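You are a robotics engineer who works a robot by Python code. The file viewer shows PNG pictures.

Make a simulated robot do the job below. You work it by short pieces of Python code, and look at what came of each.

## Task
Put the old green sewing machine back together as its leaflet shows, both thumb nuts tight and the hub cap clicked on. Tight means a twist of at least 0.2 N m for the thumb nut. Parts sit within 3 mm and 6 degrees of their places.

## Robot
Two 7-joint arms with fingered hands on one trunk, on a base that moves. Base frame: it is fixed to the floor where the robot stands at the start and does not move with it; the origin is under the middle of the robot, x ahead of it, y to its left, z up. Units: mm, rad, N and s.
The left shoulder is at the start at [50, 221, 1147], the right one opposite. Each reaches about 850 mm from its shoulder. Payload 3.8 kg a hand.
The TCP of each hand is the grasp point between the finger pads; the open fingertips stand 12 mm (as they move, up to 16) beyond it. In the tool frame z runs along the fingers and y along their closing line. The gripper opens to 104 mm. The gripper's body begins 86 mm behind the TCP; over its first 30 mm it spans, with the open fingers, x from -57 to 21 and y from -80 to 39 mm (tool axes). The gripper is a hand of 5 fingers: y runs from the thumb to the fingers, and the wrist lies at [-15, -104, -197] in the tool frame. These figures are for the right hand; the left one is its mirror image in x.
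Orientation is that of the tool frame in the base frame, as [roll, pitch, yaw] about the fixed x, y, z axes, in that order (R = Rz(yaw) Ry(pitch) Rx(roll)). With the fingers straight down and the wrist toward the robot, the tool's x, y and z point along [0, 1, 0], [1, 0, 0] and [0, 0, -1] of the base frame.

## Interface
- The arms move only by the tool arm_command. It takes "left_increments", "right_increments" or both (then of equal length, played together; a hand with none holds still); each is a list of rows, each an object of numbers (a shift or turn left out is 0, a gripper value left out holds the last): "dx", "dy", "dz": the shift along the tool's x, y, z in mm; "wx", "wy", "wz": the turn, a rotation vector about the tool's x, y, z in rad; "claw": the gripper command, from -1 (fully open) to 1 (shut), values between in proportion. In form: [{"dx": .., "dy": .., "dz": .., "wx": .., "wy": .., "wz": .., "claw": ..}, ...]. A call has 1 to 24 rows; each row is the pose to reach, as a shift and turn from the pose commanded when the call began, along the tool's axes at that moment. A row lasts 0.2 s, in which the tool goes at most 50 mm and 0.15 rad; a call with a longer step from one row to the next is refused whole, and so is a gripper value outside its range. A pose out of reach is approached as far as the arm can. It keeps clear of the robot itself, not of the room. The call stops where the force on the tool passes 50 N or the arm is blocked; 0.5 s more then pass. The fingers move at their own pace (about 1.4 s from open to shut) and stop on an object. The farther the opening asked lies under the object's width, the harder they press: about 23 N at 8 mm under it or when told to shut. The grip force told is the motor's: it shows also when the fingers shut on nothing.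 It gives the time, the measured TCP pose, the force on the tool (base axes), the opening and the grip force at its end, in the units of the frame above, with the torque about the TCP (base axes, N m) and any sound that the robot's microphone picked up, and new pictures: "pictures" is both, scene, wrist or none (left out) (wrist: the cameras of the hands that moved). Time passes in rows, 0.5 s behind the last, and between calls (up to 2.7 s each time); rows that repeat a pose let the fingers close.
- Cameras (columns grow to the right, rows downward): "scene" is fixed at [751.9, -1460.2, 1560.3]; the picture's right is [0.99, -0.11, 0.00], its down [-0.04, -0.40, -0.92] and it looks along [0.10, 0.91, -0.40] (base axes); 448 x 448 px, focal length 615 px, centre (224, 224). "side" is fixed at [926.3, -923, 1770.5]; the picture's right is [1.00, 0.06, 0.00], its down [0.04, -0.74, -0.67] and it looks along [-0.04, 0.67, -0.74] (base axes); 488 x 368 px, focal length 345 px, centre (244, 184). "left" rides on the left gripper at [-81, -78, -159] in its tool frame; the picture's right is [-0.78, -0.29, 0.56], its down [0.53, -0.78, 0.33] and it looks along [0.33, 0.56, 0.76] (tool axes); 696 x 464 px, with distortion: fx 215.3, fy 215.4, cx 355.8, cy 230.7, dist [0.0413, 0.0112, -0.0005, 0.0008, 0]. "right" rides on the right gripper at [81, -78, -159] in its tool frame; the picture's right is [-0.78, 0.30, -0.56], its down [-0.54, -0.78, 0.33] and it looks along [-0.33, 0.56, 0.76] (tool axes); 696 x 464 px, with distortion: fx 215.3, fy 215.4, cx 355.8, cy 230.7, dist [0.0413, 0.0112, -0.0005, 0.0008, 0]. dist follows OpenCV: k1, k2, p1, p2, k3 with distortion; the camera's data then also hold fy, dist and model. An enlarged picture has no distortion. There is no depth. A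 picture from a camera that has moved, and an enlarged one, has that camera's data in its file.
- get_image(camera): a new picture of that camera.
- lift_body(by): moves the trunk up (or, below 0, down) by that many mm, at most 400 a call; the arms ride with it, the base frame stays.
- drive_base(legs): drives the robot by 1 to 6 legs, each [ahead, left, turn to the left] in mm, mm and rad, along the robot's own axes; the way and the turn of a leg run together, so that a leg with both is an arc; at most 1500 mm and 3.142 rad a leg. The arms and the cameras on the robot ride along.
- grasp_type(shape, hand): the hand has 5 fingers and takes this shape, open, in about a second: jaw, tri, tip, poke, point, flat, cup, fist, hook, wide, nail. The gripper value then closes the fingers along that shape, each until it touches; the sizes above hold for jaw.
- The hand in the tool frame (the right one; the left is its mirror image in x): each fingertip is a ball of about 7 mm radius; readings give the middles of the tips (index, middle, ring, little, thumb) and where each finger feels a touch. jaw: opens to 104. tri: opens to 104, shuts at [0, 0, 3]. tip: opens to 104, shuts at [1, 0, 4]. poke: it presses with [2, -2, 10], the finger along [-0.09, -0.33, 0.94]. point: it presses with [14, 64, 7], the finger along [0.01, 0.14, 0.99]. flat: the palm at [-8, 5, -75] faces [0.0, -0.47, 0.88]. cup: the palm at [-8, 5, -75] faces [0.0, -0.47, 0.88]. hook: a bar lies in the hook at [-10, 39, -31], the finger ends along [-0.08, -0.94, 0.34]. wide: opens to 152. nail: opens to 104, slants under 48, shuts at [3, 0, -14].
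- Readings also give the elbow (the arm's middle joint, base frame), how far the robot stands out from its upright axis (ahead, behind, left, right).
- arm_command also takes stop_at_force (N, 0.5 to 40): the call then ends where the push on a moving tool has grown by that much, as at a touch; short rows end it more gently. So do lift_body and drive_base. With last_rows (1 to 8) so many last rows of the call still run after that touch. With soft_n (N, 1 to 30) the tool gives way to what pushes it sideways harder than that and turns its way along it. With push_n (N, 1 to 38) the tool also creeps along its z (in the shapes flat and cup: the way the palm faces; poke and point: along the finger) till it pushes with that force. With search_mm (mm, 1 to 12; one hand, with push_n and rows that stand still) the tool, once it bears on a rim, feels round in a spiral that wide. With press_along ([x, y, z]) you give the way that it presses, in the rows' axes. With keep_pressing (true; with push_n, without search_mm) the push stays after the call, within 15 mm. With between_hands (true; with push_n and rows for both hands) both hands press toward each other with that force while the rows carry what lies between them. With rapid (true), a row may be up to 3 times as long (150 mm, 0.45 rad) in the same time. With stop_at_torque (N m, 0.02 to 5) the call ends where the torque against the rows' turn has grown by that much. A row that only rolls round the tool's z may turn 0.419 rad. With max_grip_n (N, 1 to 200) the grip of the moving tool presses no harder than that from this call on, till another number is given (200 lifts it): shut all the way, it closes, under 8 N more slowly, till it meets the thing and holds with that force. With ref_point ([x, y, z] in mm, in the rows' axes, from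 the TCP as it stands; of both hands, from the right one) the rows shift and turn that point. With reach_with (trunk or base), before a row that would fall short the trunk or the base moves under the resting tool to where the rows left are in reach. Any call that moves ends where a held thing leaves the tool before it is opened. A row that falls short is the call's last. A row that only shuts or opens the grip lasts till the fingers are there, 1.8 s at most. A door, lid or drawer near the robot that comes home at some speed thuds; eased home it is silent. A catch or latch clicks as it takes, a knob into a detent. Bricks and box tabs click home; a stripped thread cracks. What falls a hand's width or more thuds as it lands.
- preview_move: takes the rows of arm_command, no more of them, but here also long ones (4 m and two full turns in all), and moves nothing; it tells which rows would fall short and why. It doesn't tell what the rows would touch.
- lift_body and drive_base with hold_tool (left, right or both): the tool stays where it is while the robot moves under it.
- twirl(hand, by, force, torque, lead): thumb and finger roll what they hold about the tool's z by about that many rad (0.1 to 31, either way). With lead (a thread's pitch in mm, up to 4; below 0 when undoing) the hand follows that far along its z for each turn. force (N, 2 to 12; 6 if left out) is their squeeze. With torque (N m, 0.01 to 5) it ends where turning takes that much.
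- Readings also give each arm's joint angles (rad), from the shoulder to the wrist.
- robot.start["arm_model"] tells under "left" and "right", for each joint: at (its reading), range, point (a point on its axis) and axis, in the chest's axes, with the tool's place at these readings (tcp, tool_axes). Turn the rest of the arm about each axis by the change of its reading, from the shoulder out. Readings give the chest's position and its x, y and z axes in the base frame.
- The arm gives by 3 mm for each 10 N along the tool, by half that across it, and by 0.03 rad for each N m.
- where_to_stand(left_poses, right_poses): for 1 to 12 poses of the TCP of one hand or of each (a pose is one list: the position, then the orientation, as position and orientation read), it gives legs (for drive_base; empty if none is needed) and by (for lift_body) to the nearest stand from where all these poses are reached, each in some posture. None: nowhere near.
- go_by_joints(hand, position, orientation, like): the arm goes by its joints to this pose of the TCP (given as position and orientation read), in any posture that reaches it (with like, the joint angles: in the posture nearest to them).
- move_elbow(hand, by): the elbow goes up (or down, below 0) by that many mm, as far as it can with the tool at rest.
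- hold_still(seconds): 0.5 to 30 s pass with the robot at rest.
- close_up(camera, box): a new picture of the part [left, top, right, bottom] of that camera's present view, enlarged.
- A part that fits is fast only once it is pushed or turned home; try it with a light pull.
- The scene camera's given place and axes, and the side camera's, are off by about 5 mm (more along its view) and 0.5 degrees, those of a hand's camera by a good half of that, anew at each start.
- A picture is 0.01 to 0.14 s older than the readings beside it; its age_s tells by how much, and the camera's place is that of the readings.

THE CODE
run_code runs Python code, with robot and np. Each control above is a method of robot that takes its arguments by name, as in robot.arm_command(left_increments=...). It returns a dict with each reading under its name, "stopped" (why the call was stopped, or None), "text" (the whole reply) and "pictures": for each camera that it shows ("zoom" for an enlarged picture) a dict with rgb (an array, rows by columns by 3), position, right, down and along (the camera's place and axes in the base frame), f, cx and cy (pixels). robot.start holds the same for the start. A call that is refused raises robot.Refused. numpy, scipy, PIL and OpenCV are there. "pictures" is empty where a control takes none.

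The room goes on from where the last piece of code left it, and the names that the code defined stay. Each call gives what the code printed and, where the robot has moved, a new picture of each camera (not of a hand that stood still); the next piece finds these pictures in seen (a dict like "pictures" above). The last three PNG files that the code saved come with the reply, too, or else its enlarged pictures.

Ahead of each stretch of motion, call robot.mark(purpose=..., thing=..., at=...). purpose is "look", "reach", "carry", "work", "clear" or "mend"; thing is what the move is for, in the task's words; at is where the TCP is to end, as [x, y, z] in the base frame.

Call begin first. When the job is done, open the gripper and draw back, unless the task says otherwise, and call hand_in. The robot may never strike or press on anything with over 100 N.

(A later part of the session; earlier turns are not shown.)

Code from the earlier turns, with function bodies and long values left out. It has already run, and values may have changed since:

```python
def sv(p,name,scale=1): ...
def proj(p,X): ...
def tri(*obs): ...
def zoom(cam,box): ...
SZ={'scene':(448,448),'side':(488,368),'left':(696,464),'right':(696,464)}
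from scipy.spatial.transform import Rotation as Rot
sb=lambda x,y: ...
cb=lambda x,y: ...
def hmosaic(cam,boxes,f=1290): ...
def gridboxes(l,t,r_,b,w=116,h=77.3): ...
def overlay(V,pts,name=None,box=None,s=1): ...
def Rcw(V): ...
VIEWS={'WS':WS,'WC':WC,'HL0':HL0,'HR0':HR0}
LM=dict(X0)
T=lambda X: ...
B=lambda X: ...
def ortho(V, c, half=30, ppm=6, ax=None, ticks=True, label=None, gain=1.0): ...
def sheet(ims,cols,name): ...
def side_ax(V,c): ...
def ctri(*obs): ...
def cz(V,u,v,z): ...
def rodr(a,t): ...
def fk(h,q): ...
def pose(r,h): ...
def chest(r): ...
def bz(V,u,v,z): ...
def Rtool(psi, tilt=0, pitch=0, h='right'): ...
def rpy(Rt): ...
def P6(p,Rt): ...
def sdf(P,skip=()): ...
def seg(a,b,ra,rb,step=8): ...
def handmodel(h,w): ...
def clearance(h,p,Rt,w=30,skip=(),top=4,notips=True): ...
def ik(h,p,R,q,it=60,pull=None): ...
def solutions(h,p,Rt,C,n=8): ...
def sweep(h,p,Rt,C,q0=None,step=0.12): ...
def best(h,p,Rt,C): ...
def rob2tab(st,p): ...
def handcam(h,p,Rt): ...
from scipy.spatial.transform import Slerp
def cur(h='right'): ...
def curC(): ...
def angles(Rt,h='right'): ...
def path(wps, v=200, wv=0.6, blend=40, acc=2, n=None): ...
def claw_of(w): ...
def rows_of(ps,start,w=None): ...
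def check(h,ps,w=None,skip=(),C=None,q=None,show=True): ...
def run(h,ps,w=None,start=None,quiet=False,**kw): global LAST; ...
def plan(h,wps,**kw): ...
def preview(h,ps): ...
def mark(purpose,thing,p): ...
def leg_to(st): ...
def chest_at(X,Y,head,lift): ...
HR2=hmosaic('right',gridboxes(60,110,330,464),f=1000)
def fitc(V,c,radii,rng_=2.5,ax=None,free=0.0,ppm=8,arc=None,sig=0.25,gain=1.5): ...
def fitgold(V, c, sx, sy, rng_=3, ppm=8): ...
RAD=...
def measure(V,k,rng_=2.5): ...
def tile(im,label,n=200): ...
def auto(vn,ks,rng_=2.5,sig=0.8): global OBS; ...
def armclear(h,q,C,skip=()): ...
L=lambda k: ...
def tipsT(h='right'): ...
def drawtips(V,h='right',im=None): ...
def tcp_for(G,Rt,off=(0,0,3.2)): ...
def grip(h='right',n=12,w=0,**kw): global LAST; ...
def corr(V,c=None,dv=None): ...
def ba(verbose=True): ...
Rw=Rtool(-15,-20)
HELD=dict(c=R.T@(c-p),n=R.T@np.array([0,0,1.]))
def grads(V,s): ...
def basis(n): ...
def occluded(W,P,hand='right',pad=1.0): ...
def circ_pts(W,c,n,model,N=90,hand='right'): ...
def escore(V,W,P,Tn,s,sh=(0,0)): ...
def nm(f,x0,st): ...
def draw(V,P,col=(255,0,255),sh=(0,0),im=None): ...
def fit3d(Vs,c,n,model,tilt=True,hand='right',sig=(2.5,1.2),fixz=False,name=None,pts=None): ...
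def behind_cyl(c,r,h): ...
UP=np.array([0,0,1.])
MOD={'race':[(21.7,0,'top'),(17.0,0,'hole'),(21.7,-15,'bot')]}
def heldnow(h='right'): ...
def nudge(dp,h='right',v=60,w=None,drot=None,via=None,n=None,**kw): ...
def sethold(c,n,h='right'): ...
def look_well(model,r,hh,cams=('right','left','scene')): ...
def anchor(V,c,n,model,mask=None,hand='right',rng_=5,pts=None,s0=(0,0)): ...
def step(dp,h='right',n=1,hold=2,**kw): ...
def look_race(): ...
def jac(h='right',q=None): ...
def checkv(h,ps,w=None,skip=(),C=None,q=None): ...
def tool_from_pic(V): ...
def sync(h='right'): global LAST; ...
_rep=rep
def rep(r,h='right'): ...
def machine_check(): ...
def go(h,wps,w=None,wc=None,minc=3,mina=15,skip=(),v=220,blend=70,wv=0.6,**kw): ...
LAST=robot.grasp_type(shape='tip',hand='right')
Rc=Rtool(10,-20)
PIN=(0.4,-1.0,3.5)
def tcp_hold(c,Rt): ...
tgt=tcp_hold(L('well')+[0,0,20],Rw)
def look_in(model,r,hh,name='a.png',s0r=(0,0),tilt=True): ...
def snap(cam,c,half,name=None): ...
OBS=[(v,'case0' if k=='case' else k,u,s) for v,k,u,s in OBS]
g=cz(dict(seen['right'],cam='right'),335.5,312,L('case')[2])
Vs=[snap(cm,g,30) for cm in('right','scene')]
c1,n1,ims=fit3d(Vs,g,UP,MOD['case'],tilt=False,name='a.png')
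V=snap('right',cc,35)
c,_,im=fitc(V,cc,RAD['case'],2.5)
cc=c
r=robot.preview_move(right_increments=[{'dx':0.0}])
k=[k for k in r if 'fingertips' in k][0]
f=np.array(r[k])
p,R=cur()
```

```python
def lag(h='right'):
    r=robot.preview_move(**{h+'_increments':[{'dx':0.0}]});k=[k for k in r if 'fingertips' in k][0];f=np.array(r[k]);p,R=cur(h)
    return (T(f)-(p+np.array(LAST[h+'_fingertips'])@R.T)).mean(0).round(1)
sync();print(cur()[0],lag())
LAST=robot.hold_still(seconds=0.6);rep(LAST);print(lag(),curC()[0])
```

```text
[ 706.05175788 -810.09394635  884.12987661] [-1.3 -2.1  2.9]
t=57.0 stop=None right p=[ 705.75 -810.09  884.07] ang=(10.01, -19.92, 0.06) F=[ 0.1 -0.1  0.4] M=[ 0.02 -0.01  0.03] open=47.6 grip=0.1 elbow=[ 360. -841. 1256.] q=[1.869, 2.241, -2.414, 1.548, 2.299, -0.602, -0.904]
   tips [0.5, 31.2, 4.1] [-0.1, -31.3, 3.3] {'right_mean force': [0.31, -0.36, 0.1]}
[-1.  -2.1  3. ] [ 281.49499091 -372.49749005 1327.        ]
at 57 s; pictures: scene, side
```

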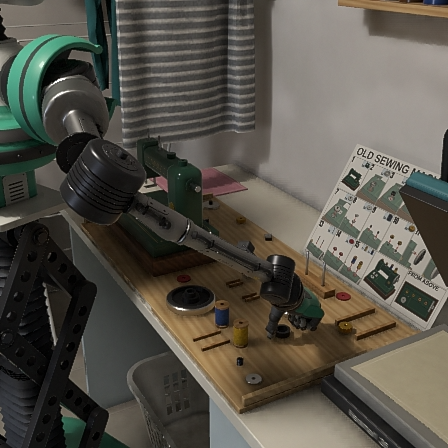

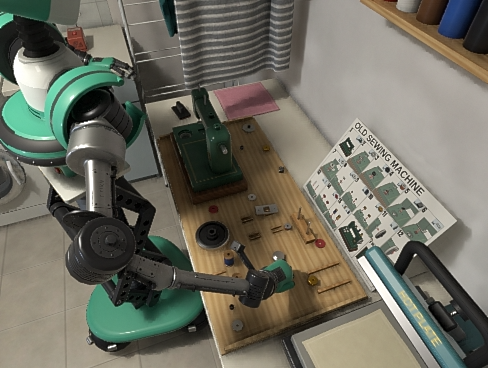

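```python
step([-2.8,-2.2,0.8],hold=0);print(lag())
V=snap('right',cc,35);c,_,im=fitc(V,cc,RAD['case'],2.5);e=np.mean(tipsT(),0)-c;print(e)
if np.linalg.norm(e[:2])<1.8 and -4.5<e[2]<-2:
    grip(n=12)
    V=snap('right',cc,35);c1,n1,ims=fit3d([V],cc,UP,[(16.3,0,'top'),(11,0,'hole')],tilt=False,fixz=True);print(c1-cc,np.mean(tipsT(),0)-c1)
    sheet(ims+[drawtips(snap('scene',cc,30))],2,'a.png');sethold(c1,UP)
```

```text
t=57.6 stop=None right p=[ 703.23 -812.86  887.36] ang=(10.01, -19.9, 0.12) F=[ 0.4  0.2 -0.3] M=[-0.01 -0.02  0.05] open=47.6 grip=0.0 elbow=[ 357. -841. 1261.] q=[1.864, 2.251, -2.403, 1.548, 2.299, -0.611, -0.909]
   tips [0.5, 31.2, 4.1] [-0.1, -31.3, 3.3] {"right joints allow a turn about the tool's z of": [0.524, -1.396]}
[-1.2 -1.5  0.7]
[-1.17267419 -0.50309347 -0.55354403]
at 58 s; pictures: scene, right, side, 452_zoom.png
```

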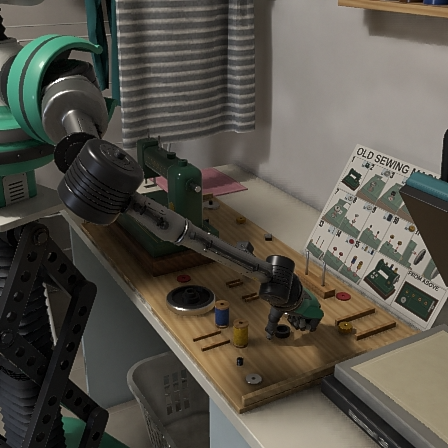

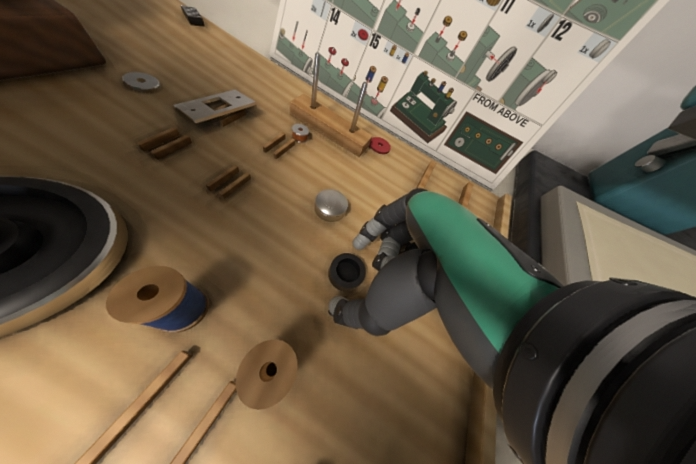

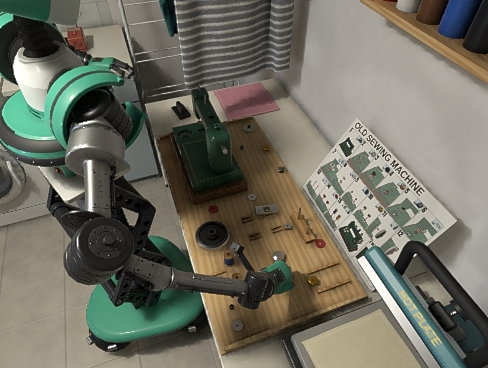

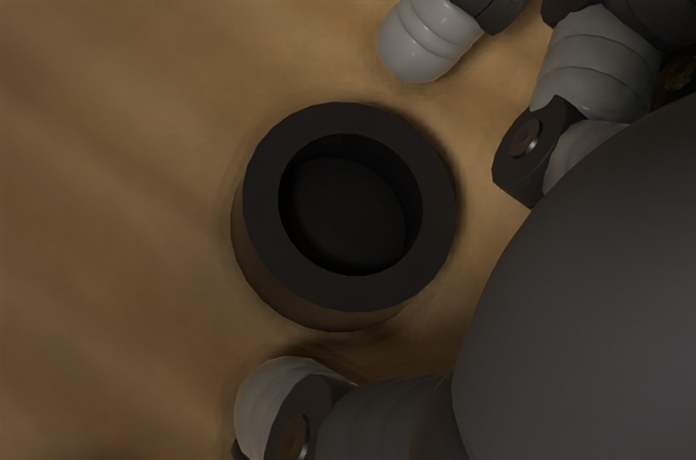

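```python
def rep(r,h='right'):
    sync(h);_rep(r,h);print('   lag',lag(h))
step([0.4,0.2,-2.4],n=3,hold=1)
V=snap('right',cc,35);c,_,im=fitc(V,cc,RAD['case'],2.5);e=np.mean(tipsT(),0)-c;print(e)
if np.linalg.norm(e[:2])<2 and -4.5<e[2]<-2:
    grip(n=12)
    V=snap('right',cc,35);c1,n1,ims=fit3d([V],cc,UP,[(16.3,0,'top'),(11,0,'hole')],tilt=False,fixz=True);print(c1-cc,np.mean(tipsT(),0)-c1)
    sheet(ims+[drawtips(snap('scene',cc,30))],2,'a.png');sethold(c1,UP)
```

```text
t=58.6 stop=None right p=[ 703.64 -812.39  885.71] ang=(10.02, -19.91, 0.09) F=[-0.4 -0.1 -0.2] M=[ 0.02  0.   -0.02] open=47.6 grip=0.0 elbow=[ 356. -840. 1256.] q=[1.869, 2.251, -2.41, 1.543, 2.3, -0.611, -0.913]
   tips [0.5, 31.2, 4.1] [-0.1, -31.3, 3.3] {"right joints allow a turn about the tool's z of": [0.524, -1.222]}
   lag [-1.4 -2.  -0.7]
[-1.17616063 -0.4929573  -2.20136148]
t=59.9 stop=None right p=[ 703.49 -812.45  885.5 ] ang=(10.01, -19.91, 0.08) F=[-0.2  0.2  0.4] M=[0.03 0.01 0.02] open=26.7 grip=12.1 elbow=[ 356. -840. 1256.] q=[1.869, 2.251, -2.41, 1.543, 2.3, -0.611, -0.915]
   tips [1.8, 20.1, 3.7] [0.1, -21.3, 3.2] {'right_mean force': [-0.08, -0.13, -0.06], 'right_touch': [[0.6, 16.5, 3.9], None, None, None, [0.1, -16.1, 3.8]], "right joints allow a turn about the tool's z of": [0.524, -1.222]}
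   lag [-0.8 -2.1 -0.7]
[1.58086309 0.80483136 0.        ] [-1.68701306 -0.41901248 -1.92121855]
at 60 s; pictures: scene, right, side, a.png
```

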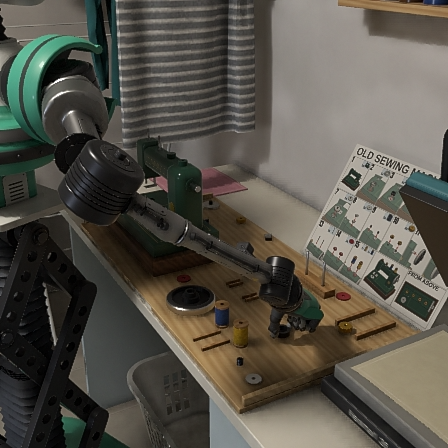

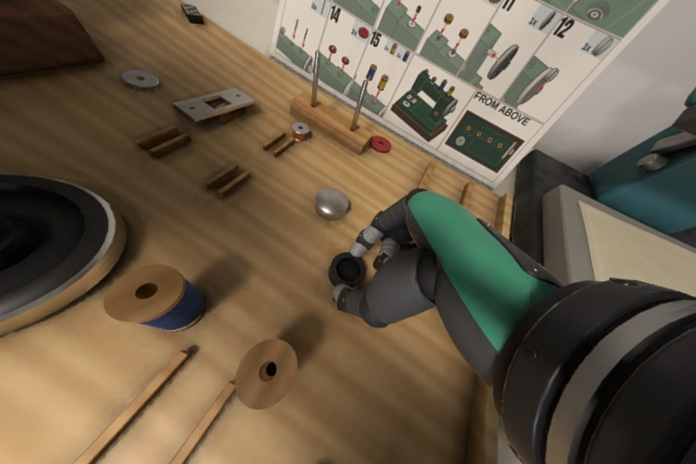

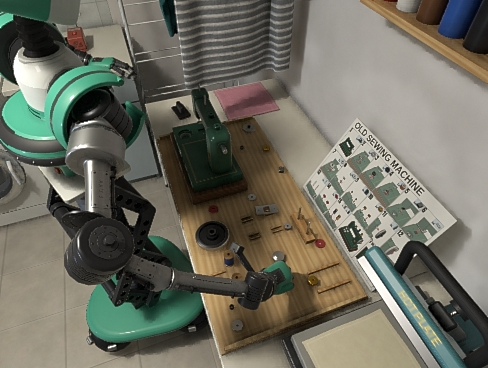

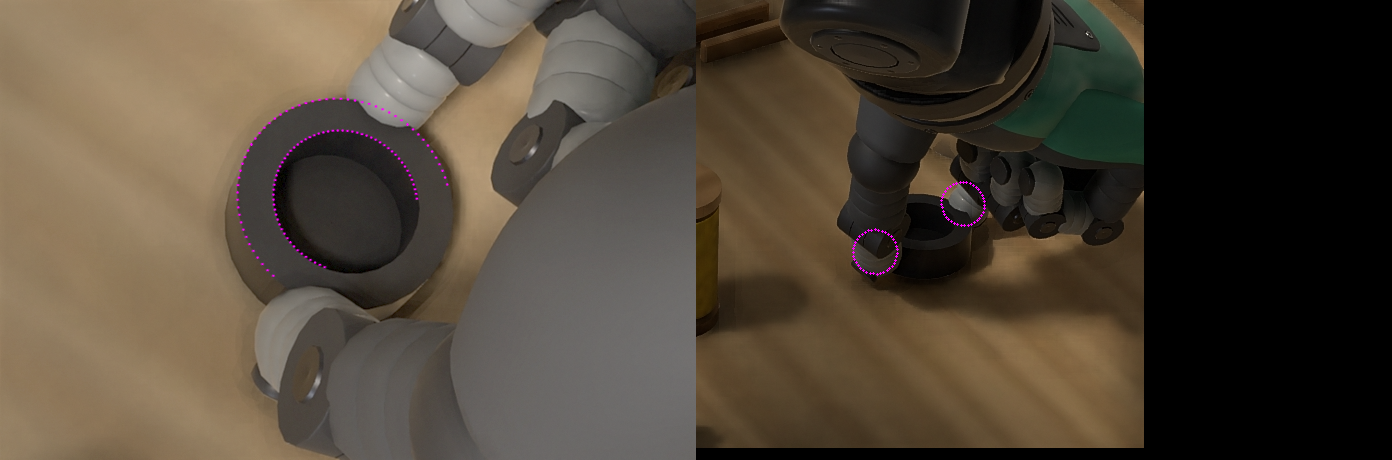

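```python
def path(wps,v=200,wv=0.6,blend=40,acc=2,n=None):
    P=np.array([w[0] for w in wps],float);Rs=Rot.from_matrix(np.array([w[1] for w in wps]))
    Ls=np.array([max(np.linalg.norm(P[i+1]-P[i]),(Rs[i].inv()*Rs[i+1]).magnitude()*v/wv,1e-3) for i in range(len(P)-1)]);S=np.r_[0,np.cumsum(Ls)]
    sl=Slerp(S,Rs);pos=lambda s:np.array([np.interp(s,S,P[:,k]) for k in range(3)])
    def at(s):
        for i in range(1,len(P)-1):
            b=min(blend,Ls[i-1]/2,Ls[i]/2)
            if abs(s-S[i])<b:
                t=(s-S[i]+b)/(2*b);a,c=S[i]-b,S[i]+b;r1=sl(a+t*b);r2=sl(S[i]+t*b)
                return (1-t)**2*pos(a)+2*t*(1-t)*P[i]+t*t*pos(c),(r1*Rot.from_rotvec(t*(r1.inv()*r2).as_rotvec())).as_matrix()
        return pos(s),sl(min(max(s,0),S[-1])).as_matrix()
    if n is not None: sp=np.ones(n)
    else:
        m=v*0.2;up=[x for x in(5,14,28) if x<m*.8];dn=[x for x in(28,14,6,2.2,.7) if x<m*.7]
        while sum(up)+sum(dn)>S[-1] and (up or len(dn)>1):
            if up and (not dn or up[-1]>=dn[0]): up=up[:-1]
            else: dn=dn[1:]
        rest=S[-1]-sum(up)-sum(dn);k=int(np.ceil(rest/m)) if rest>0 else 0
        sp=up+[rest/max(k,1)]*k+dn
        if k==1 and dn and rest<dn[0] and (sum(up)+dn[0])*(1+0)>0:
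            head=np.array(up+dn[:1],float);head*=(head.sum()+rest)/head.sum()
            if head.max()<=m: sp=list(head)+dn[1:]
        sp=np.array(sp,float)
    return [at(s) for s in np.cumsum(sp)/sp.sum()*S[-1]]
MOD['case']=[(16.3,0,'top'),(11.1,0,'hole'),(16.3,-11.5,'bot')]
mark('carry','bobbin case into the hook ring',L('well')+[0,0,8])
tgt=tcp_hold(L('well')+[0,0,20],Rw)
r=go('right',[(cur()[0]+[0,0,70],Rc),([770,-700,1040],Rtool(15,-20)),([795,-400,1180],Rtool(20,-20)),([620,-210,1195],Rtool(5,-20)),([605,-192,1040],Rw),(tgt,Rw)],v=230,blend=80)
if not r['stopped']: c1,n1,Vs=look_in(MOD['case'],16.3,11.5)
```

```text
29 rows ik True ('index/head', 7.7) 28 (44, 'pillar') elbow [ 658. -532. 1182.]
t=66.7 stop=None right p=[ 624.11 -193.67  963.5 ] ang=(-15.02, -19.95, 0.02) F=[-0.5  0.3 -0.1] M=[ 0.02 -0.02 -0.02] open=25.7 grip=11.7 elbow=[ 677. -515. 1222.] q=[1.237, 0.321, -1.874, 2.051, 0.449, -1.737, 2.62]
   tips [0.2, 19.5, 4.1] [0.0, -21.9, 3.7] {'right_touch': [[0.3, 16.3, 4.5], None, None, None, [-0.2, -16.2, 3.2]], "right joints allow a turn about the tool's z of": [0.698, -6.283]}
   lag [-1.1 -2.3  2.1]
right [ 4.2 -3.2] left [ 0.8 -2.1] scene [0.6 0.1] 
pred [ 1.08 -0.1  19.77] fit [-0.47  0.35 21.41] [ 0.026 -0.003  1.   ]
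at 67 s; pictures: scene, right, side, a.png
```

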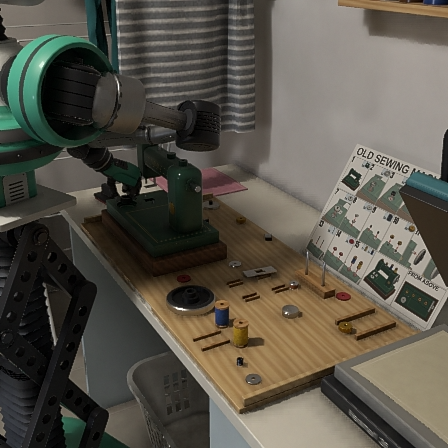

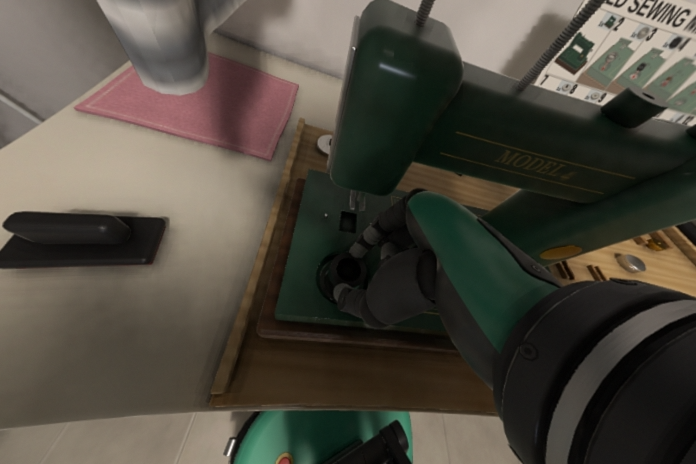

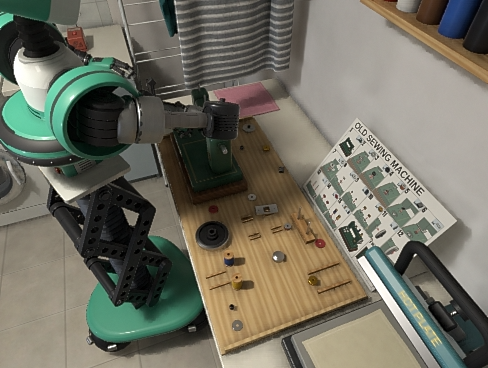

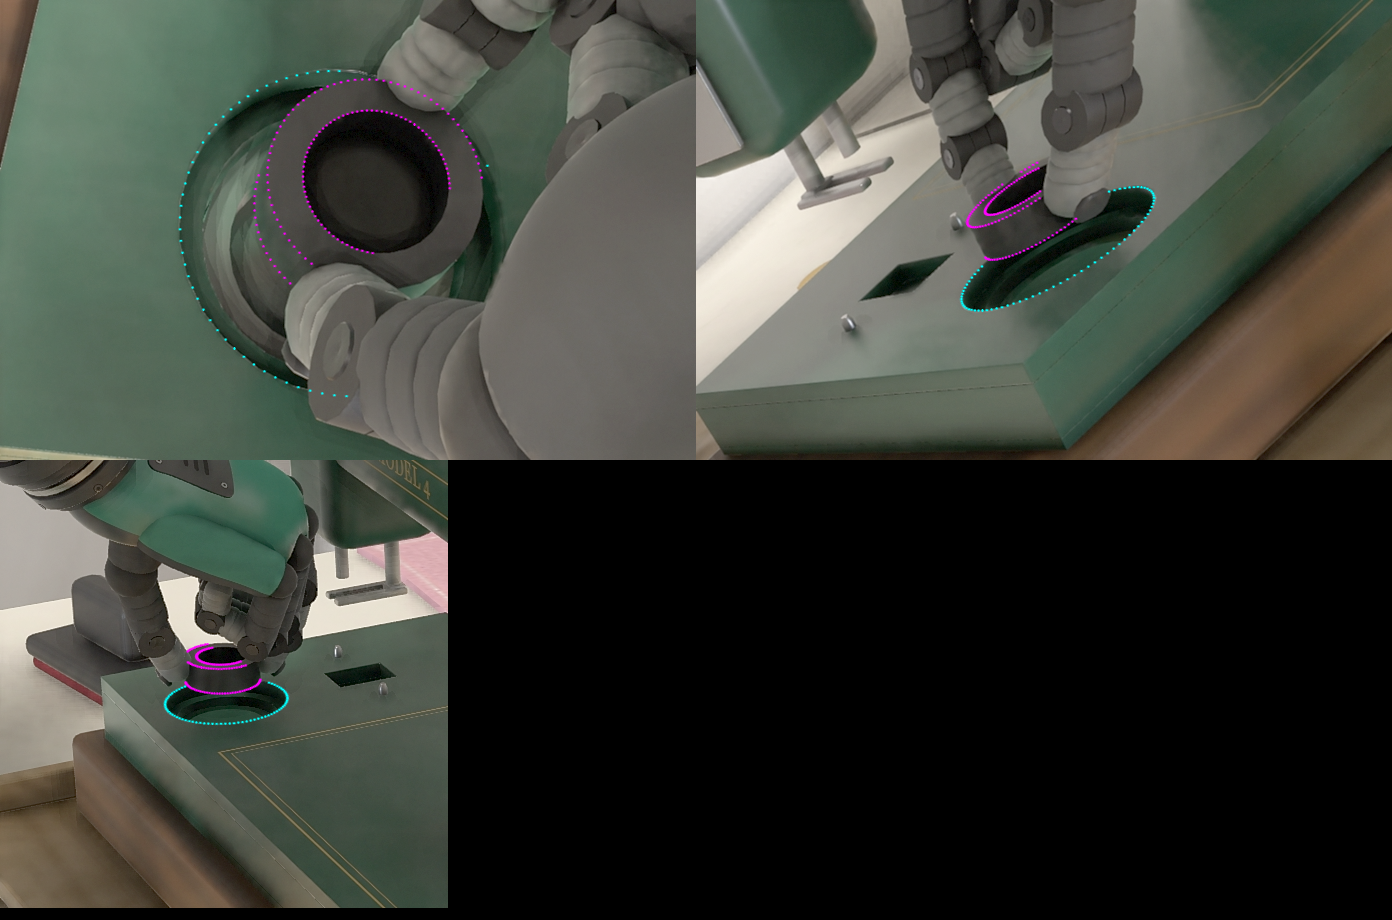

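```python
RACE_C=L('well')+[-0.3,0.2,-11.3]
sethold(c1,n1);e=RACE_C-(c1-6*n1)
nudge([e[0],e[1],-11.5],v=20,stop_at_force=3)
c1,n1,Vs=look_in(MOD['case'][:2],16.3,11.5,s0r=(2,-2));print((c1-6*n1-RACE_C).round(2))
sv(ortho(Vs[2],L('well')+[0,0,10],45,10,ax=([1,0,0],[0,0,1]),gain=1.8),'b.png')
```

```text
t=68.0 stop=None right p=[ 623.19 -194.09  953.37] ang=(-15.12, -20.06, -0.05) F=[-0.1  0.5  0.2] M=[ 0.03  0.01 -0.02] open=26.9 grip=11.9 elbow=[ 672. -515. 1216.] q=[1.218, 0.319, -1.89, 2.032, 0.426, -1.721, 2.627]
   tips [0.2, 18.4, 3.4] [-1.5, -21.7, 3.3] {'right_touch': [[0.1, 15.4, 3.5], None, None, None, [-1.2, -17.2, 3.1]], "right joints allow a turn about the tool's z of": [0.698, -6.283]}
   lag [-0.  -1.7  0.4]
right [ 2.4 -5. ] left [ 0.7 -1.4] scene [-0.1  0.9] 
pred [-1.38 -0.07 11.28] fit [-2.17 -0.88 10.45] [0.004 0.017 1.   ]
[-1.9  -1.18 15.75]
at 68 s; pictures: scene, right, side, a.png, b.png
```

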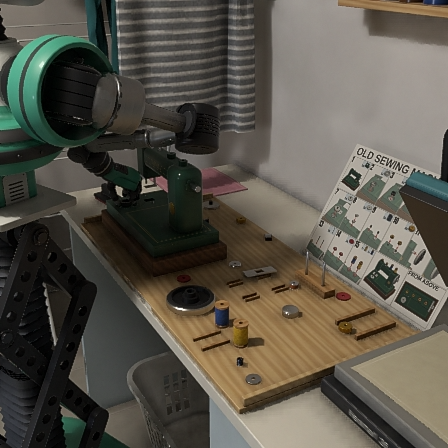

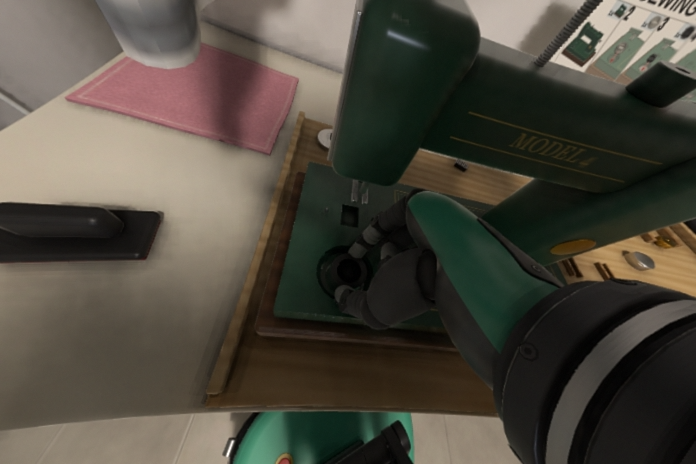

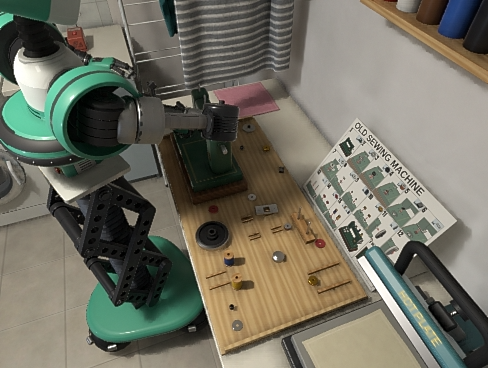

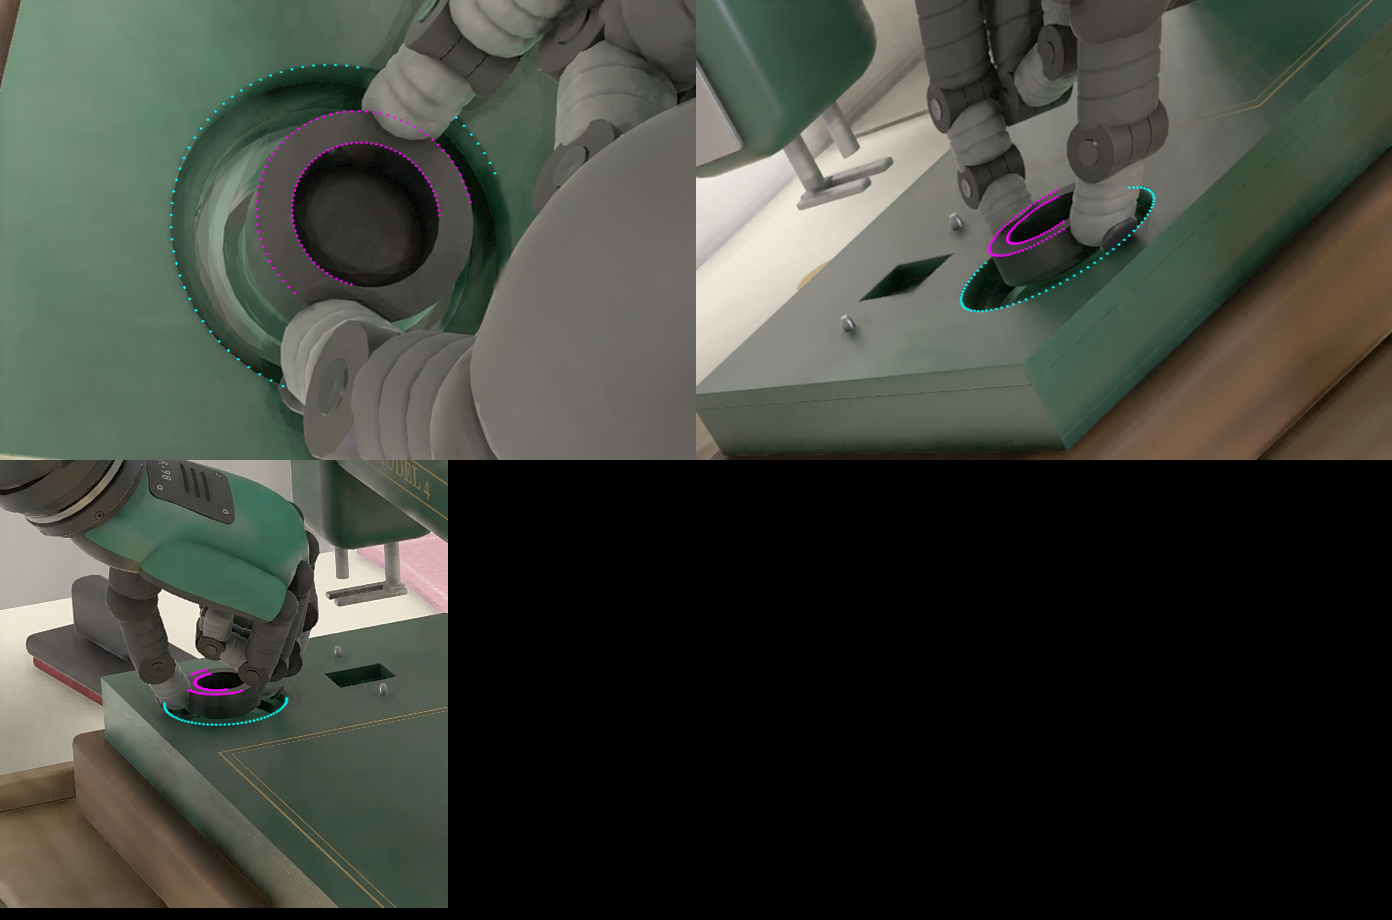

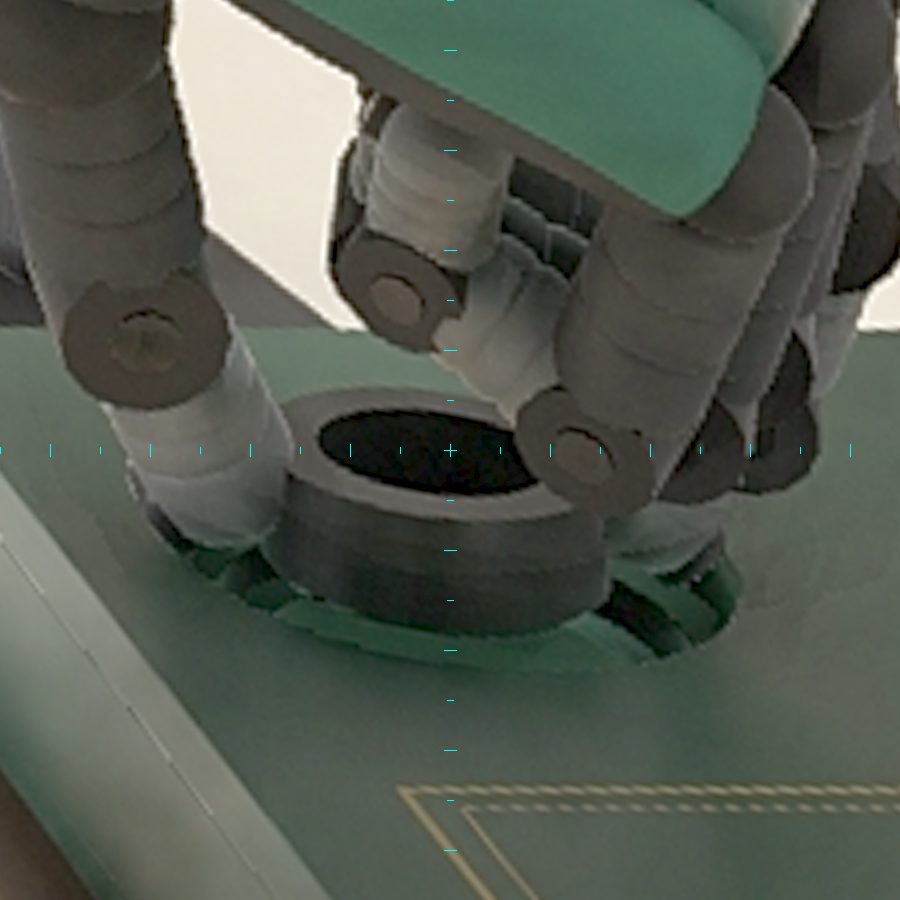

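```python
step([1.6,1.1,-0.3],n=2,hold=1)
c1,n1,Vs=look_in(MOD['case'][:2],16.3,11.5,s0r=(2,-2));e=(c1-6*n1-RACE_C);print(e.round(2))
def release_look(w,c,half=35,n=12):
    grip(w=w,n=n);Vs=[snap(cm,c,half) for cm in('right','left','scene')];sheet([draw(V,[]) for V in Vs],2,'b.png');return Vs
if np.linalg.norm(e[:2])<0.65:
    mark('clear','bobbin case',cur()[0]);Vs=release_look(37,L('well'))
```

```text
t=68.7 stop=None right p=[ 623.38 -193.25  951.84] ang=(-15.09, -20.06, -0.07) F=[0.  0.1 0.4] M=[ 0.   -0.02  0.02] open=25.1 grip=12.0 elbow=[ 673. -515. 1214.] q=[1.218, 0.319, -1.888, 2.026, 0.426, -1.716, 2.623]
   tips [0.2, 18.4, 3.4] [-1.0, -22.1, 2.7] {'right_touch': [[0.6, 15.2, 3.7], None, None, None, [-1.0, -17.0, 3.4]], "right joints allow a turn about the tool's z of": [0.698, -6.283]}
   lag [ 1.5 -1.3  1.6]
right [-0.8  6.5] left [ 0.9 -2. ] scene [0.5 0.4] 
pred [-1.19  0.76  9.75] fit [-0.2   0.06  9.58] [0.008 0.018 1.   ]
[ 0.05 -0.25 14.88]
t=70.2 stop=None right p=[ 624.87 -192.85  952.86] ang=(-15.15, -20.01, -0.07) F=[ 2.  -1.   2.4] M=[ 0.01 -0.02  0.  ] open=37.1 grip=0.1 elbow=[ 673. -515. 1214.] q=[1.218, 0.321, -1.888, 2.026, 0.426, -1.716, 2.623]
   tips [0.2, 24.4, 3.9] [0.2, -26.6, 2.0] {'right_mean force': [0.98, 0.23, 0.55], 'right_touch': [[-0.3, 25.7, 12.2], None, None, None, [-6.4, -29.2, 9.9]], "right joints allow a turn about the tool's z of": [0.698, -6.283]}
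   lag [-0.3 -1.9  0.8]
at 70 s; pictures: scene, right, side, a.png, b.png
```

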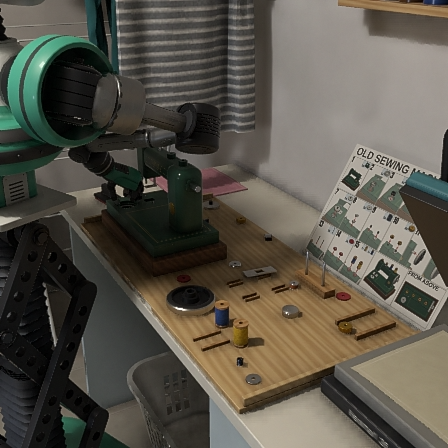

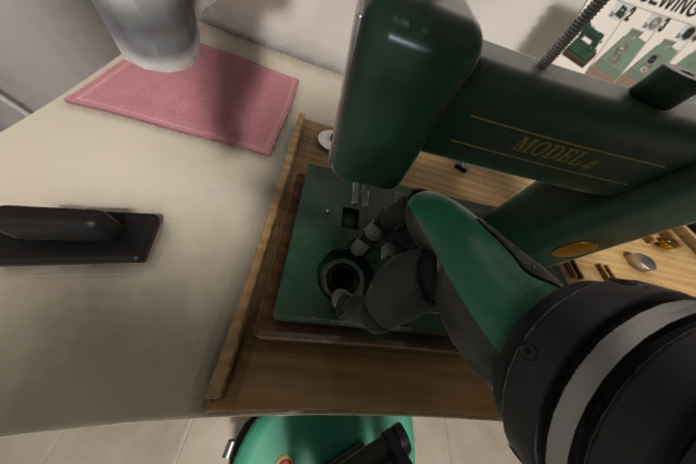

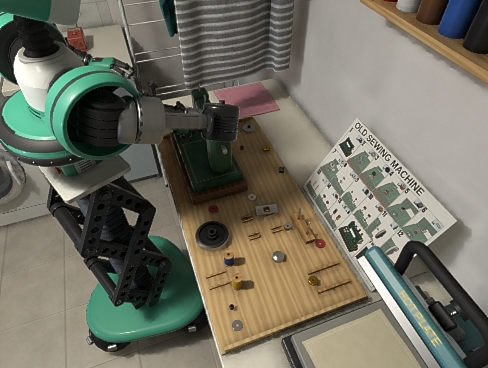

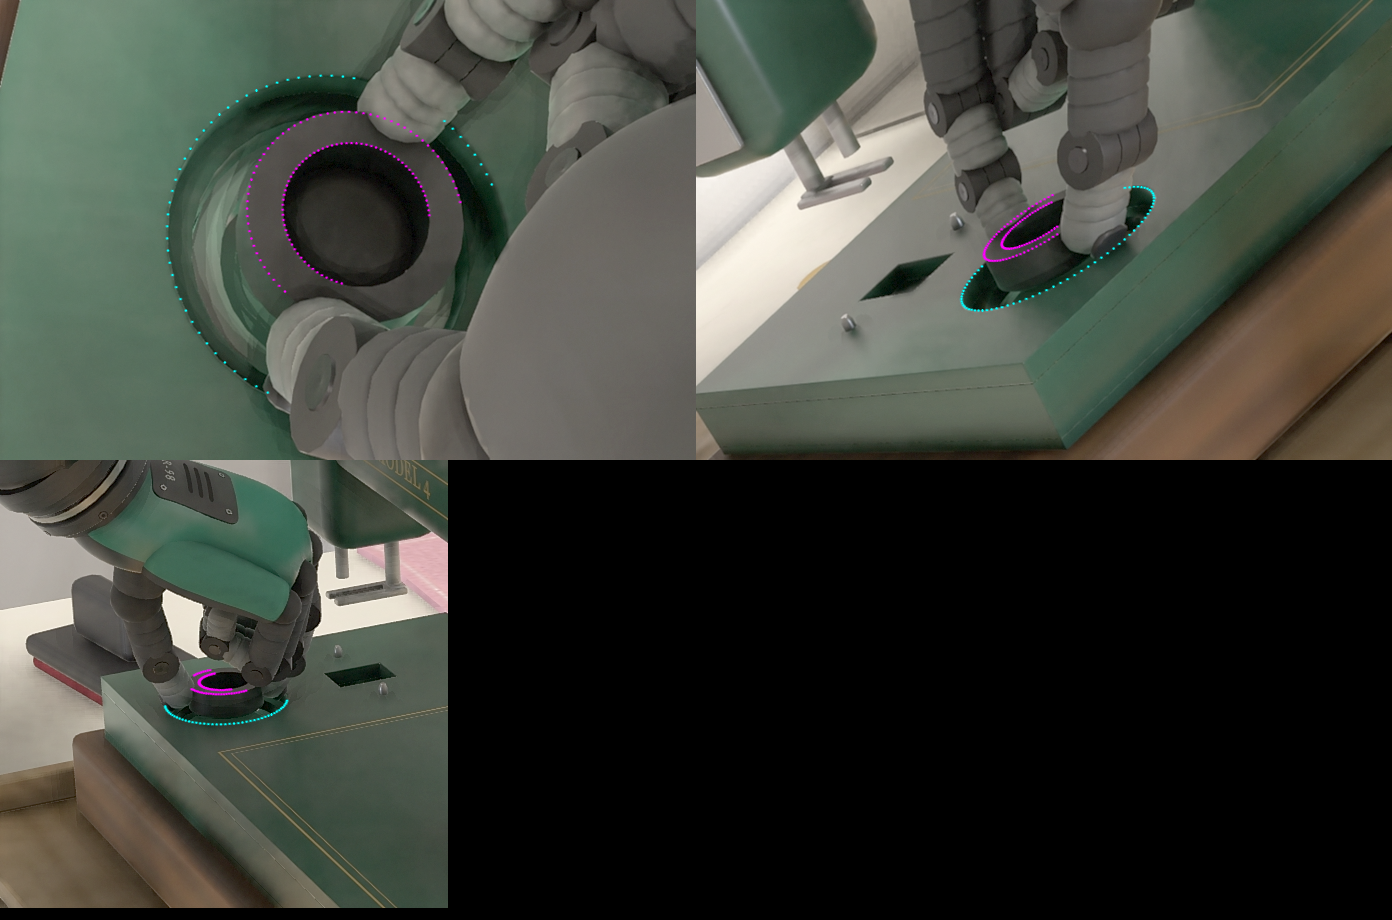

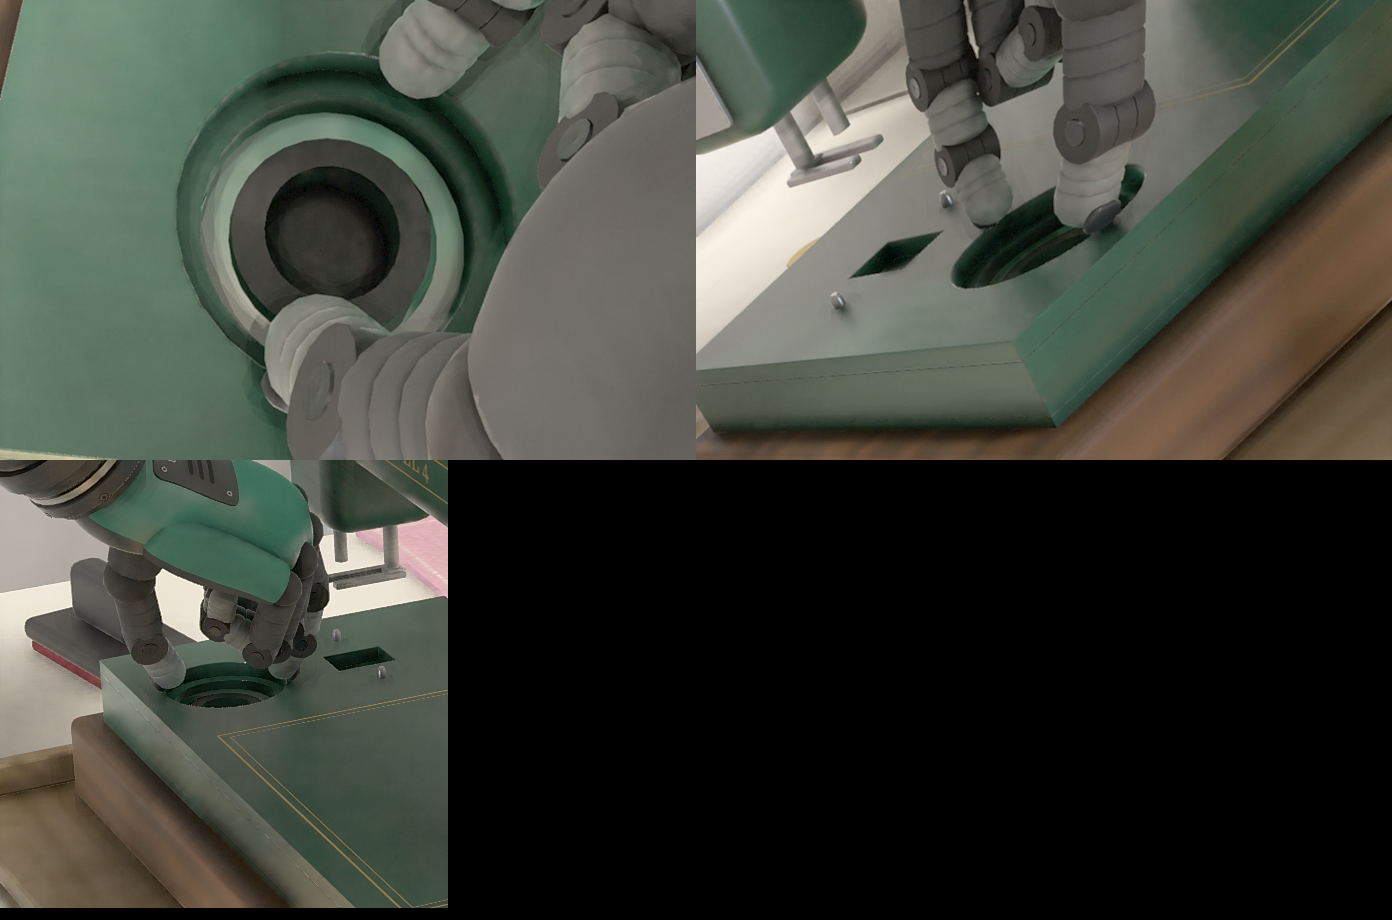

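```python
V=Vs[0];print(anchor(V,L('well'),UP,[(26.8,0,'hole')],None,rng_=6,hand=None))
Vs[2]['sh']=anchor(Vs[2],L('well'),UP,[(26.8,0,'hole')],None,rng_=3,hand=None)
for z0 in(-11,-12,-13):
    a,_,im1=fit3d([V],L('well')+[0,0,z0],UP,[(16.3,0,'all'),(11.1,0,'all')],tilt=False,fixz=True,hand=None)
    b,_,im2=fit3d([V],L('well')+[0,0,z0],UP,[(21.7,0,'all'),(17,0,'all')],tilt=False,fixz=True,hand=None);print(z0,(a-L('well')).round(2),(b-L('well')).round(2))
a,_,ims=fit3d([V,Vs[2]],L('well')+[0,0,-12],UP,[(16.3,0,(26.8,12)),(11.1,0,(26.8,12))],tilt=False,hand=None);print(a-L('well'))
b,_,ims2=fit3d([V,Vs[2]],L('well')+[0,0,-11.3],UP,[(21.7,0,(26.8,11.3)),(17,0,(26.8,11.3))],tilt=False,hand=None);print(b-L('well'))
sheet(ims+ims2,2,'a.png')
sv(ortho(HR2,[810,-690,880],90,6,gain=1.6),'b.png')
```

```text
[-3.84447791  2.13781595]
-11 [  0.25   0.47 -11.  ] [ -0.7    0.13 -11.  ]
-12 [  0.61   0.29 -12.  ] [ -0.27  -0.07 -12.  ]
-13 [  1.01   0.11 -13.  ] [  0.18  -0.27 -13.  ]
[  0.19948664   0.50324829 -10.877473  ]
[ -0.78592274   0.17531634 -10.77643029]
at 70 s; pictures: a.png, b.png
```

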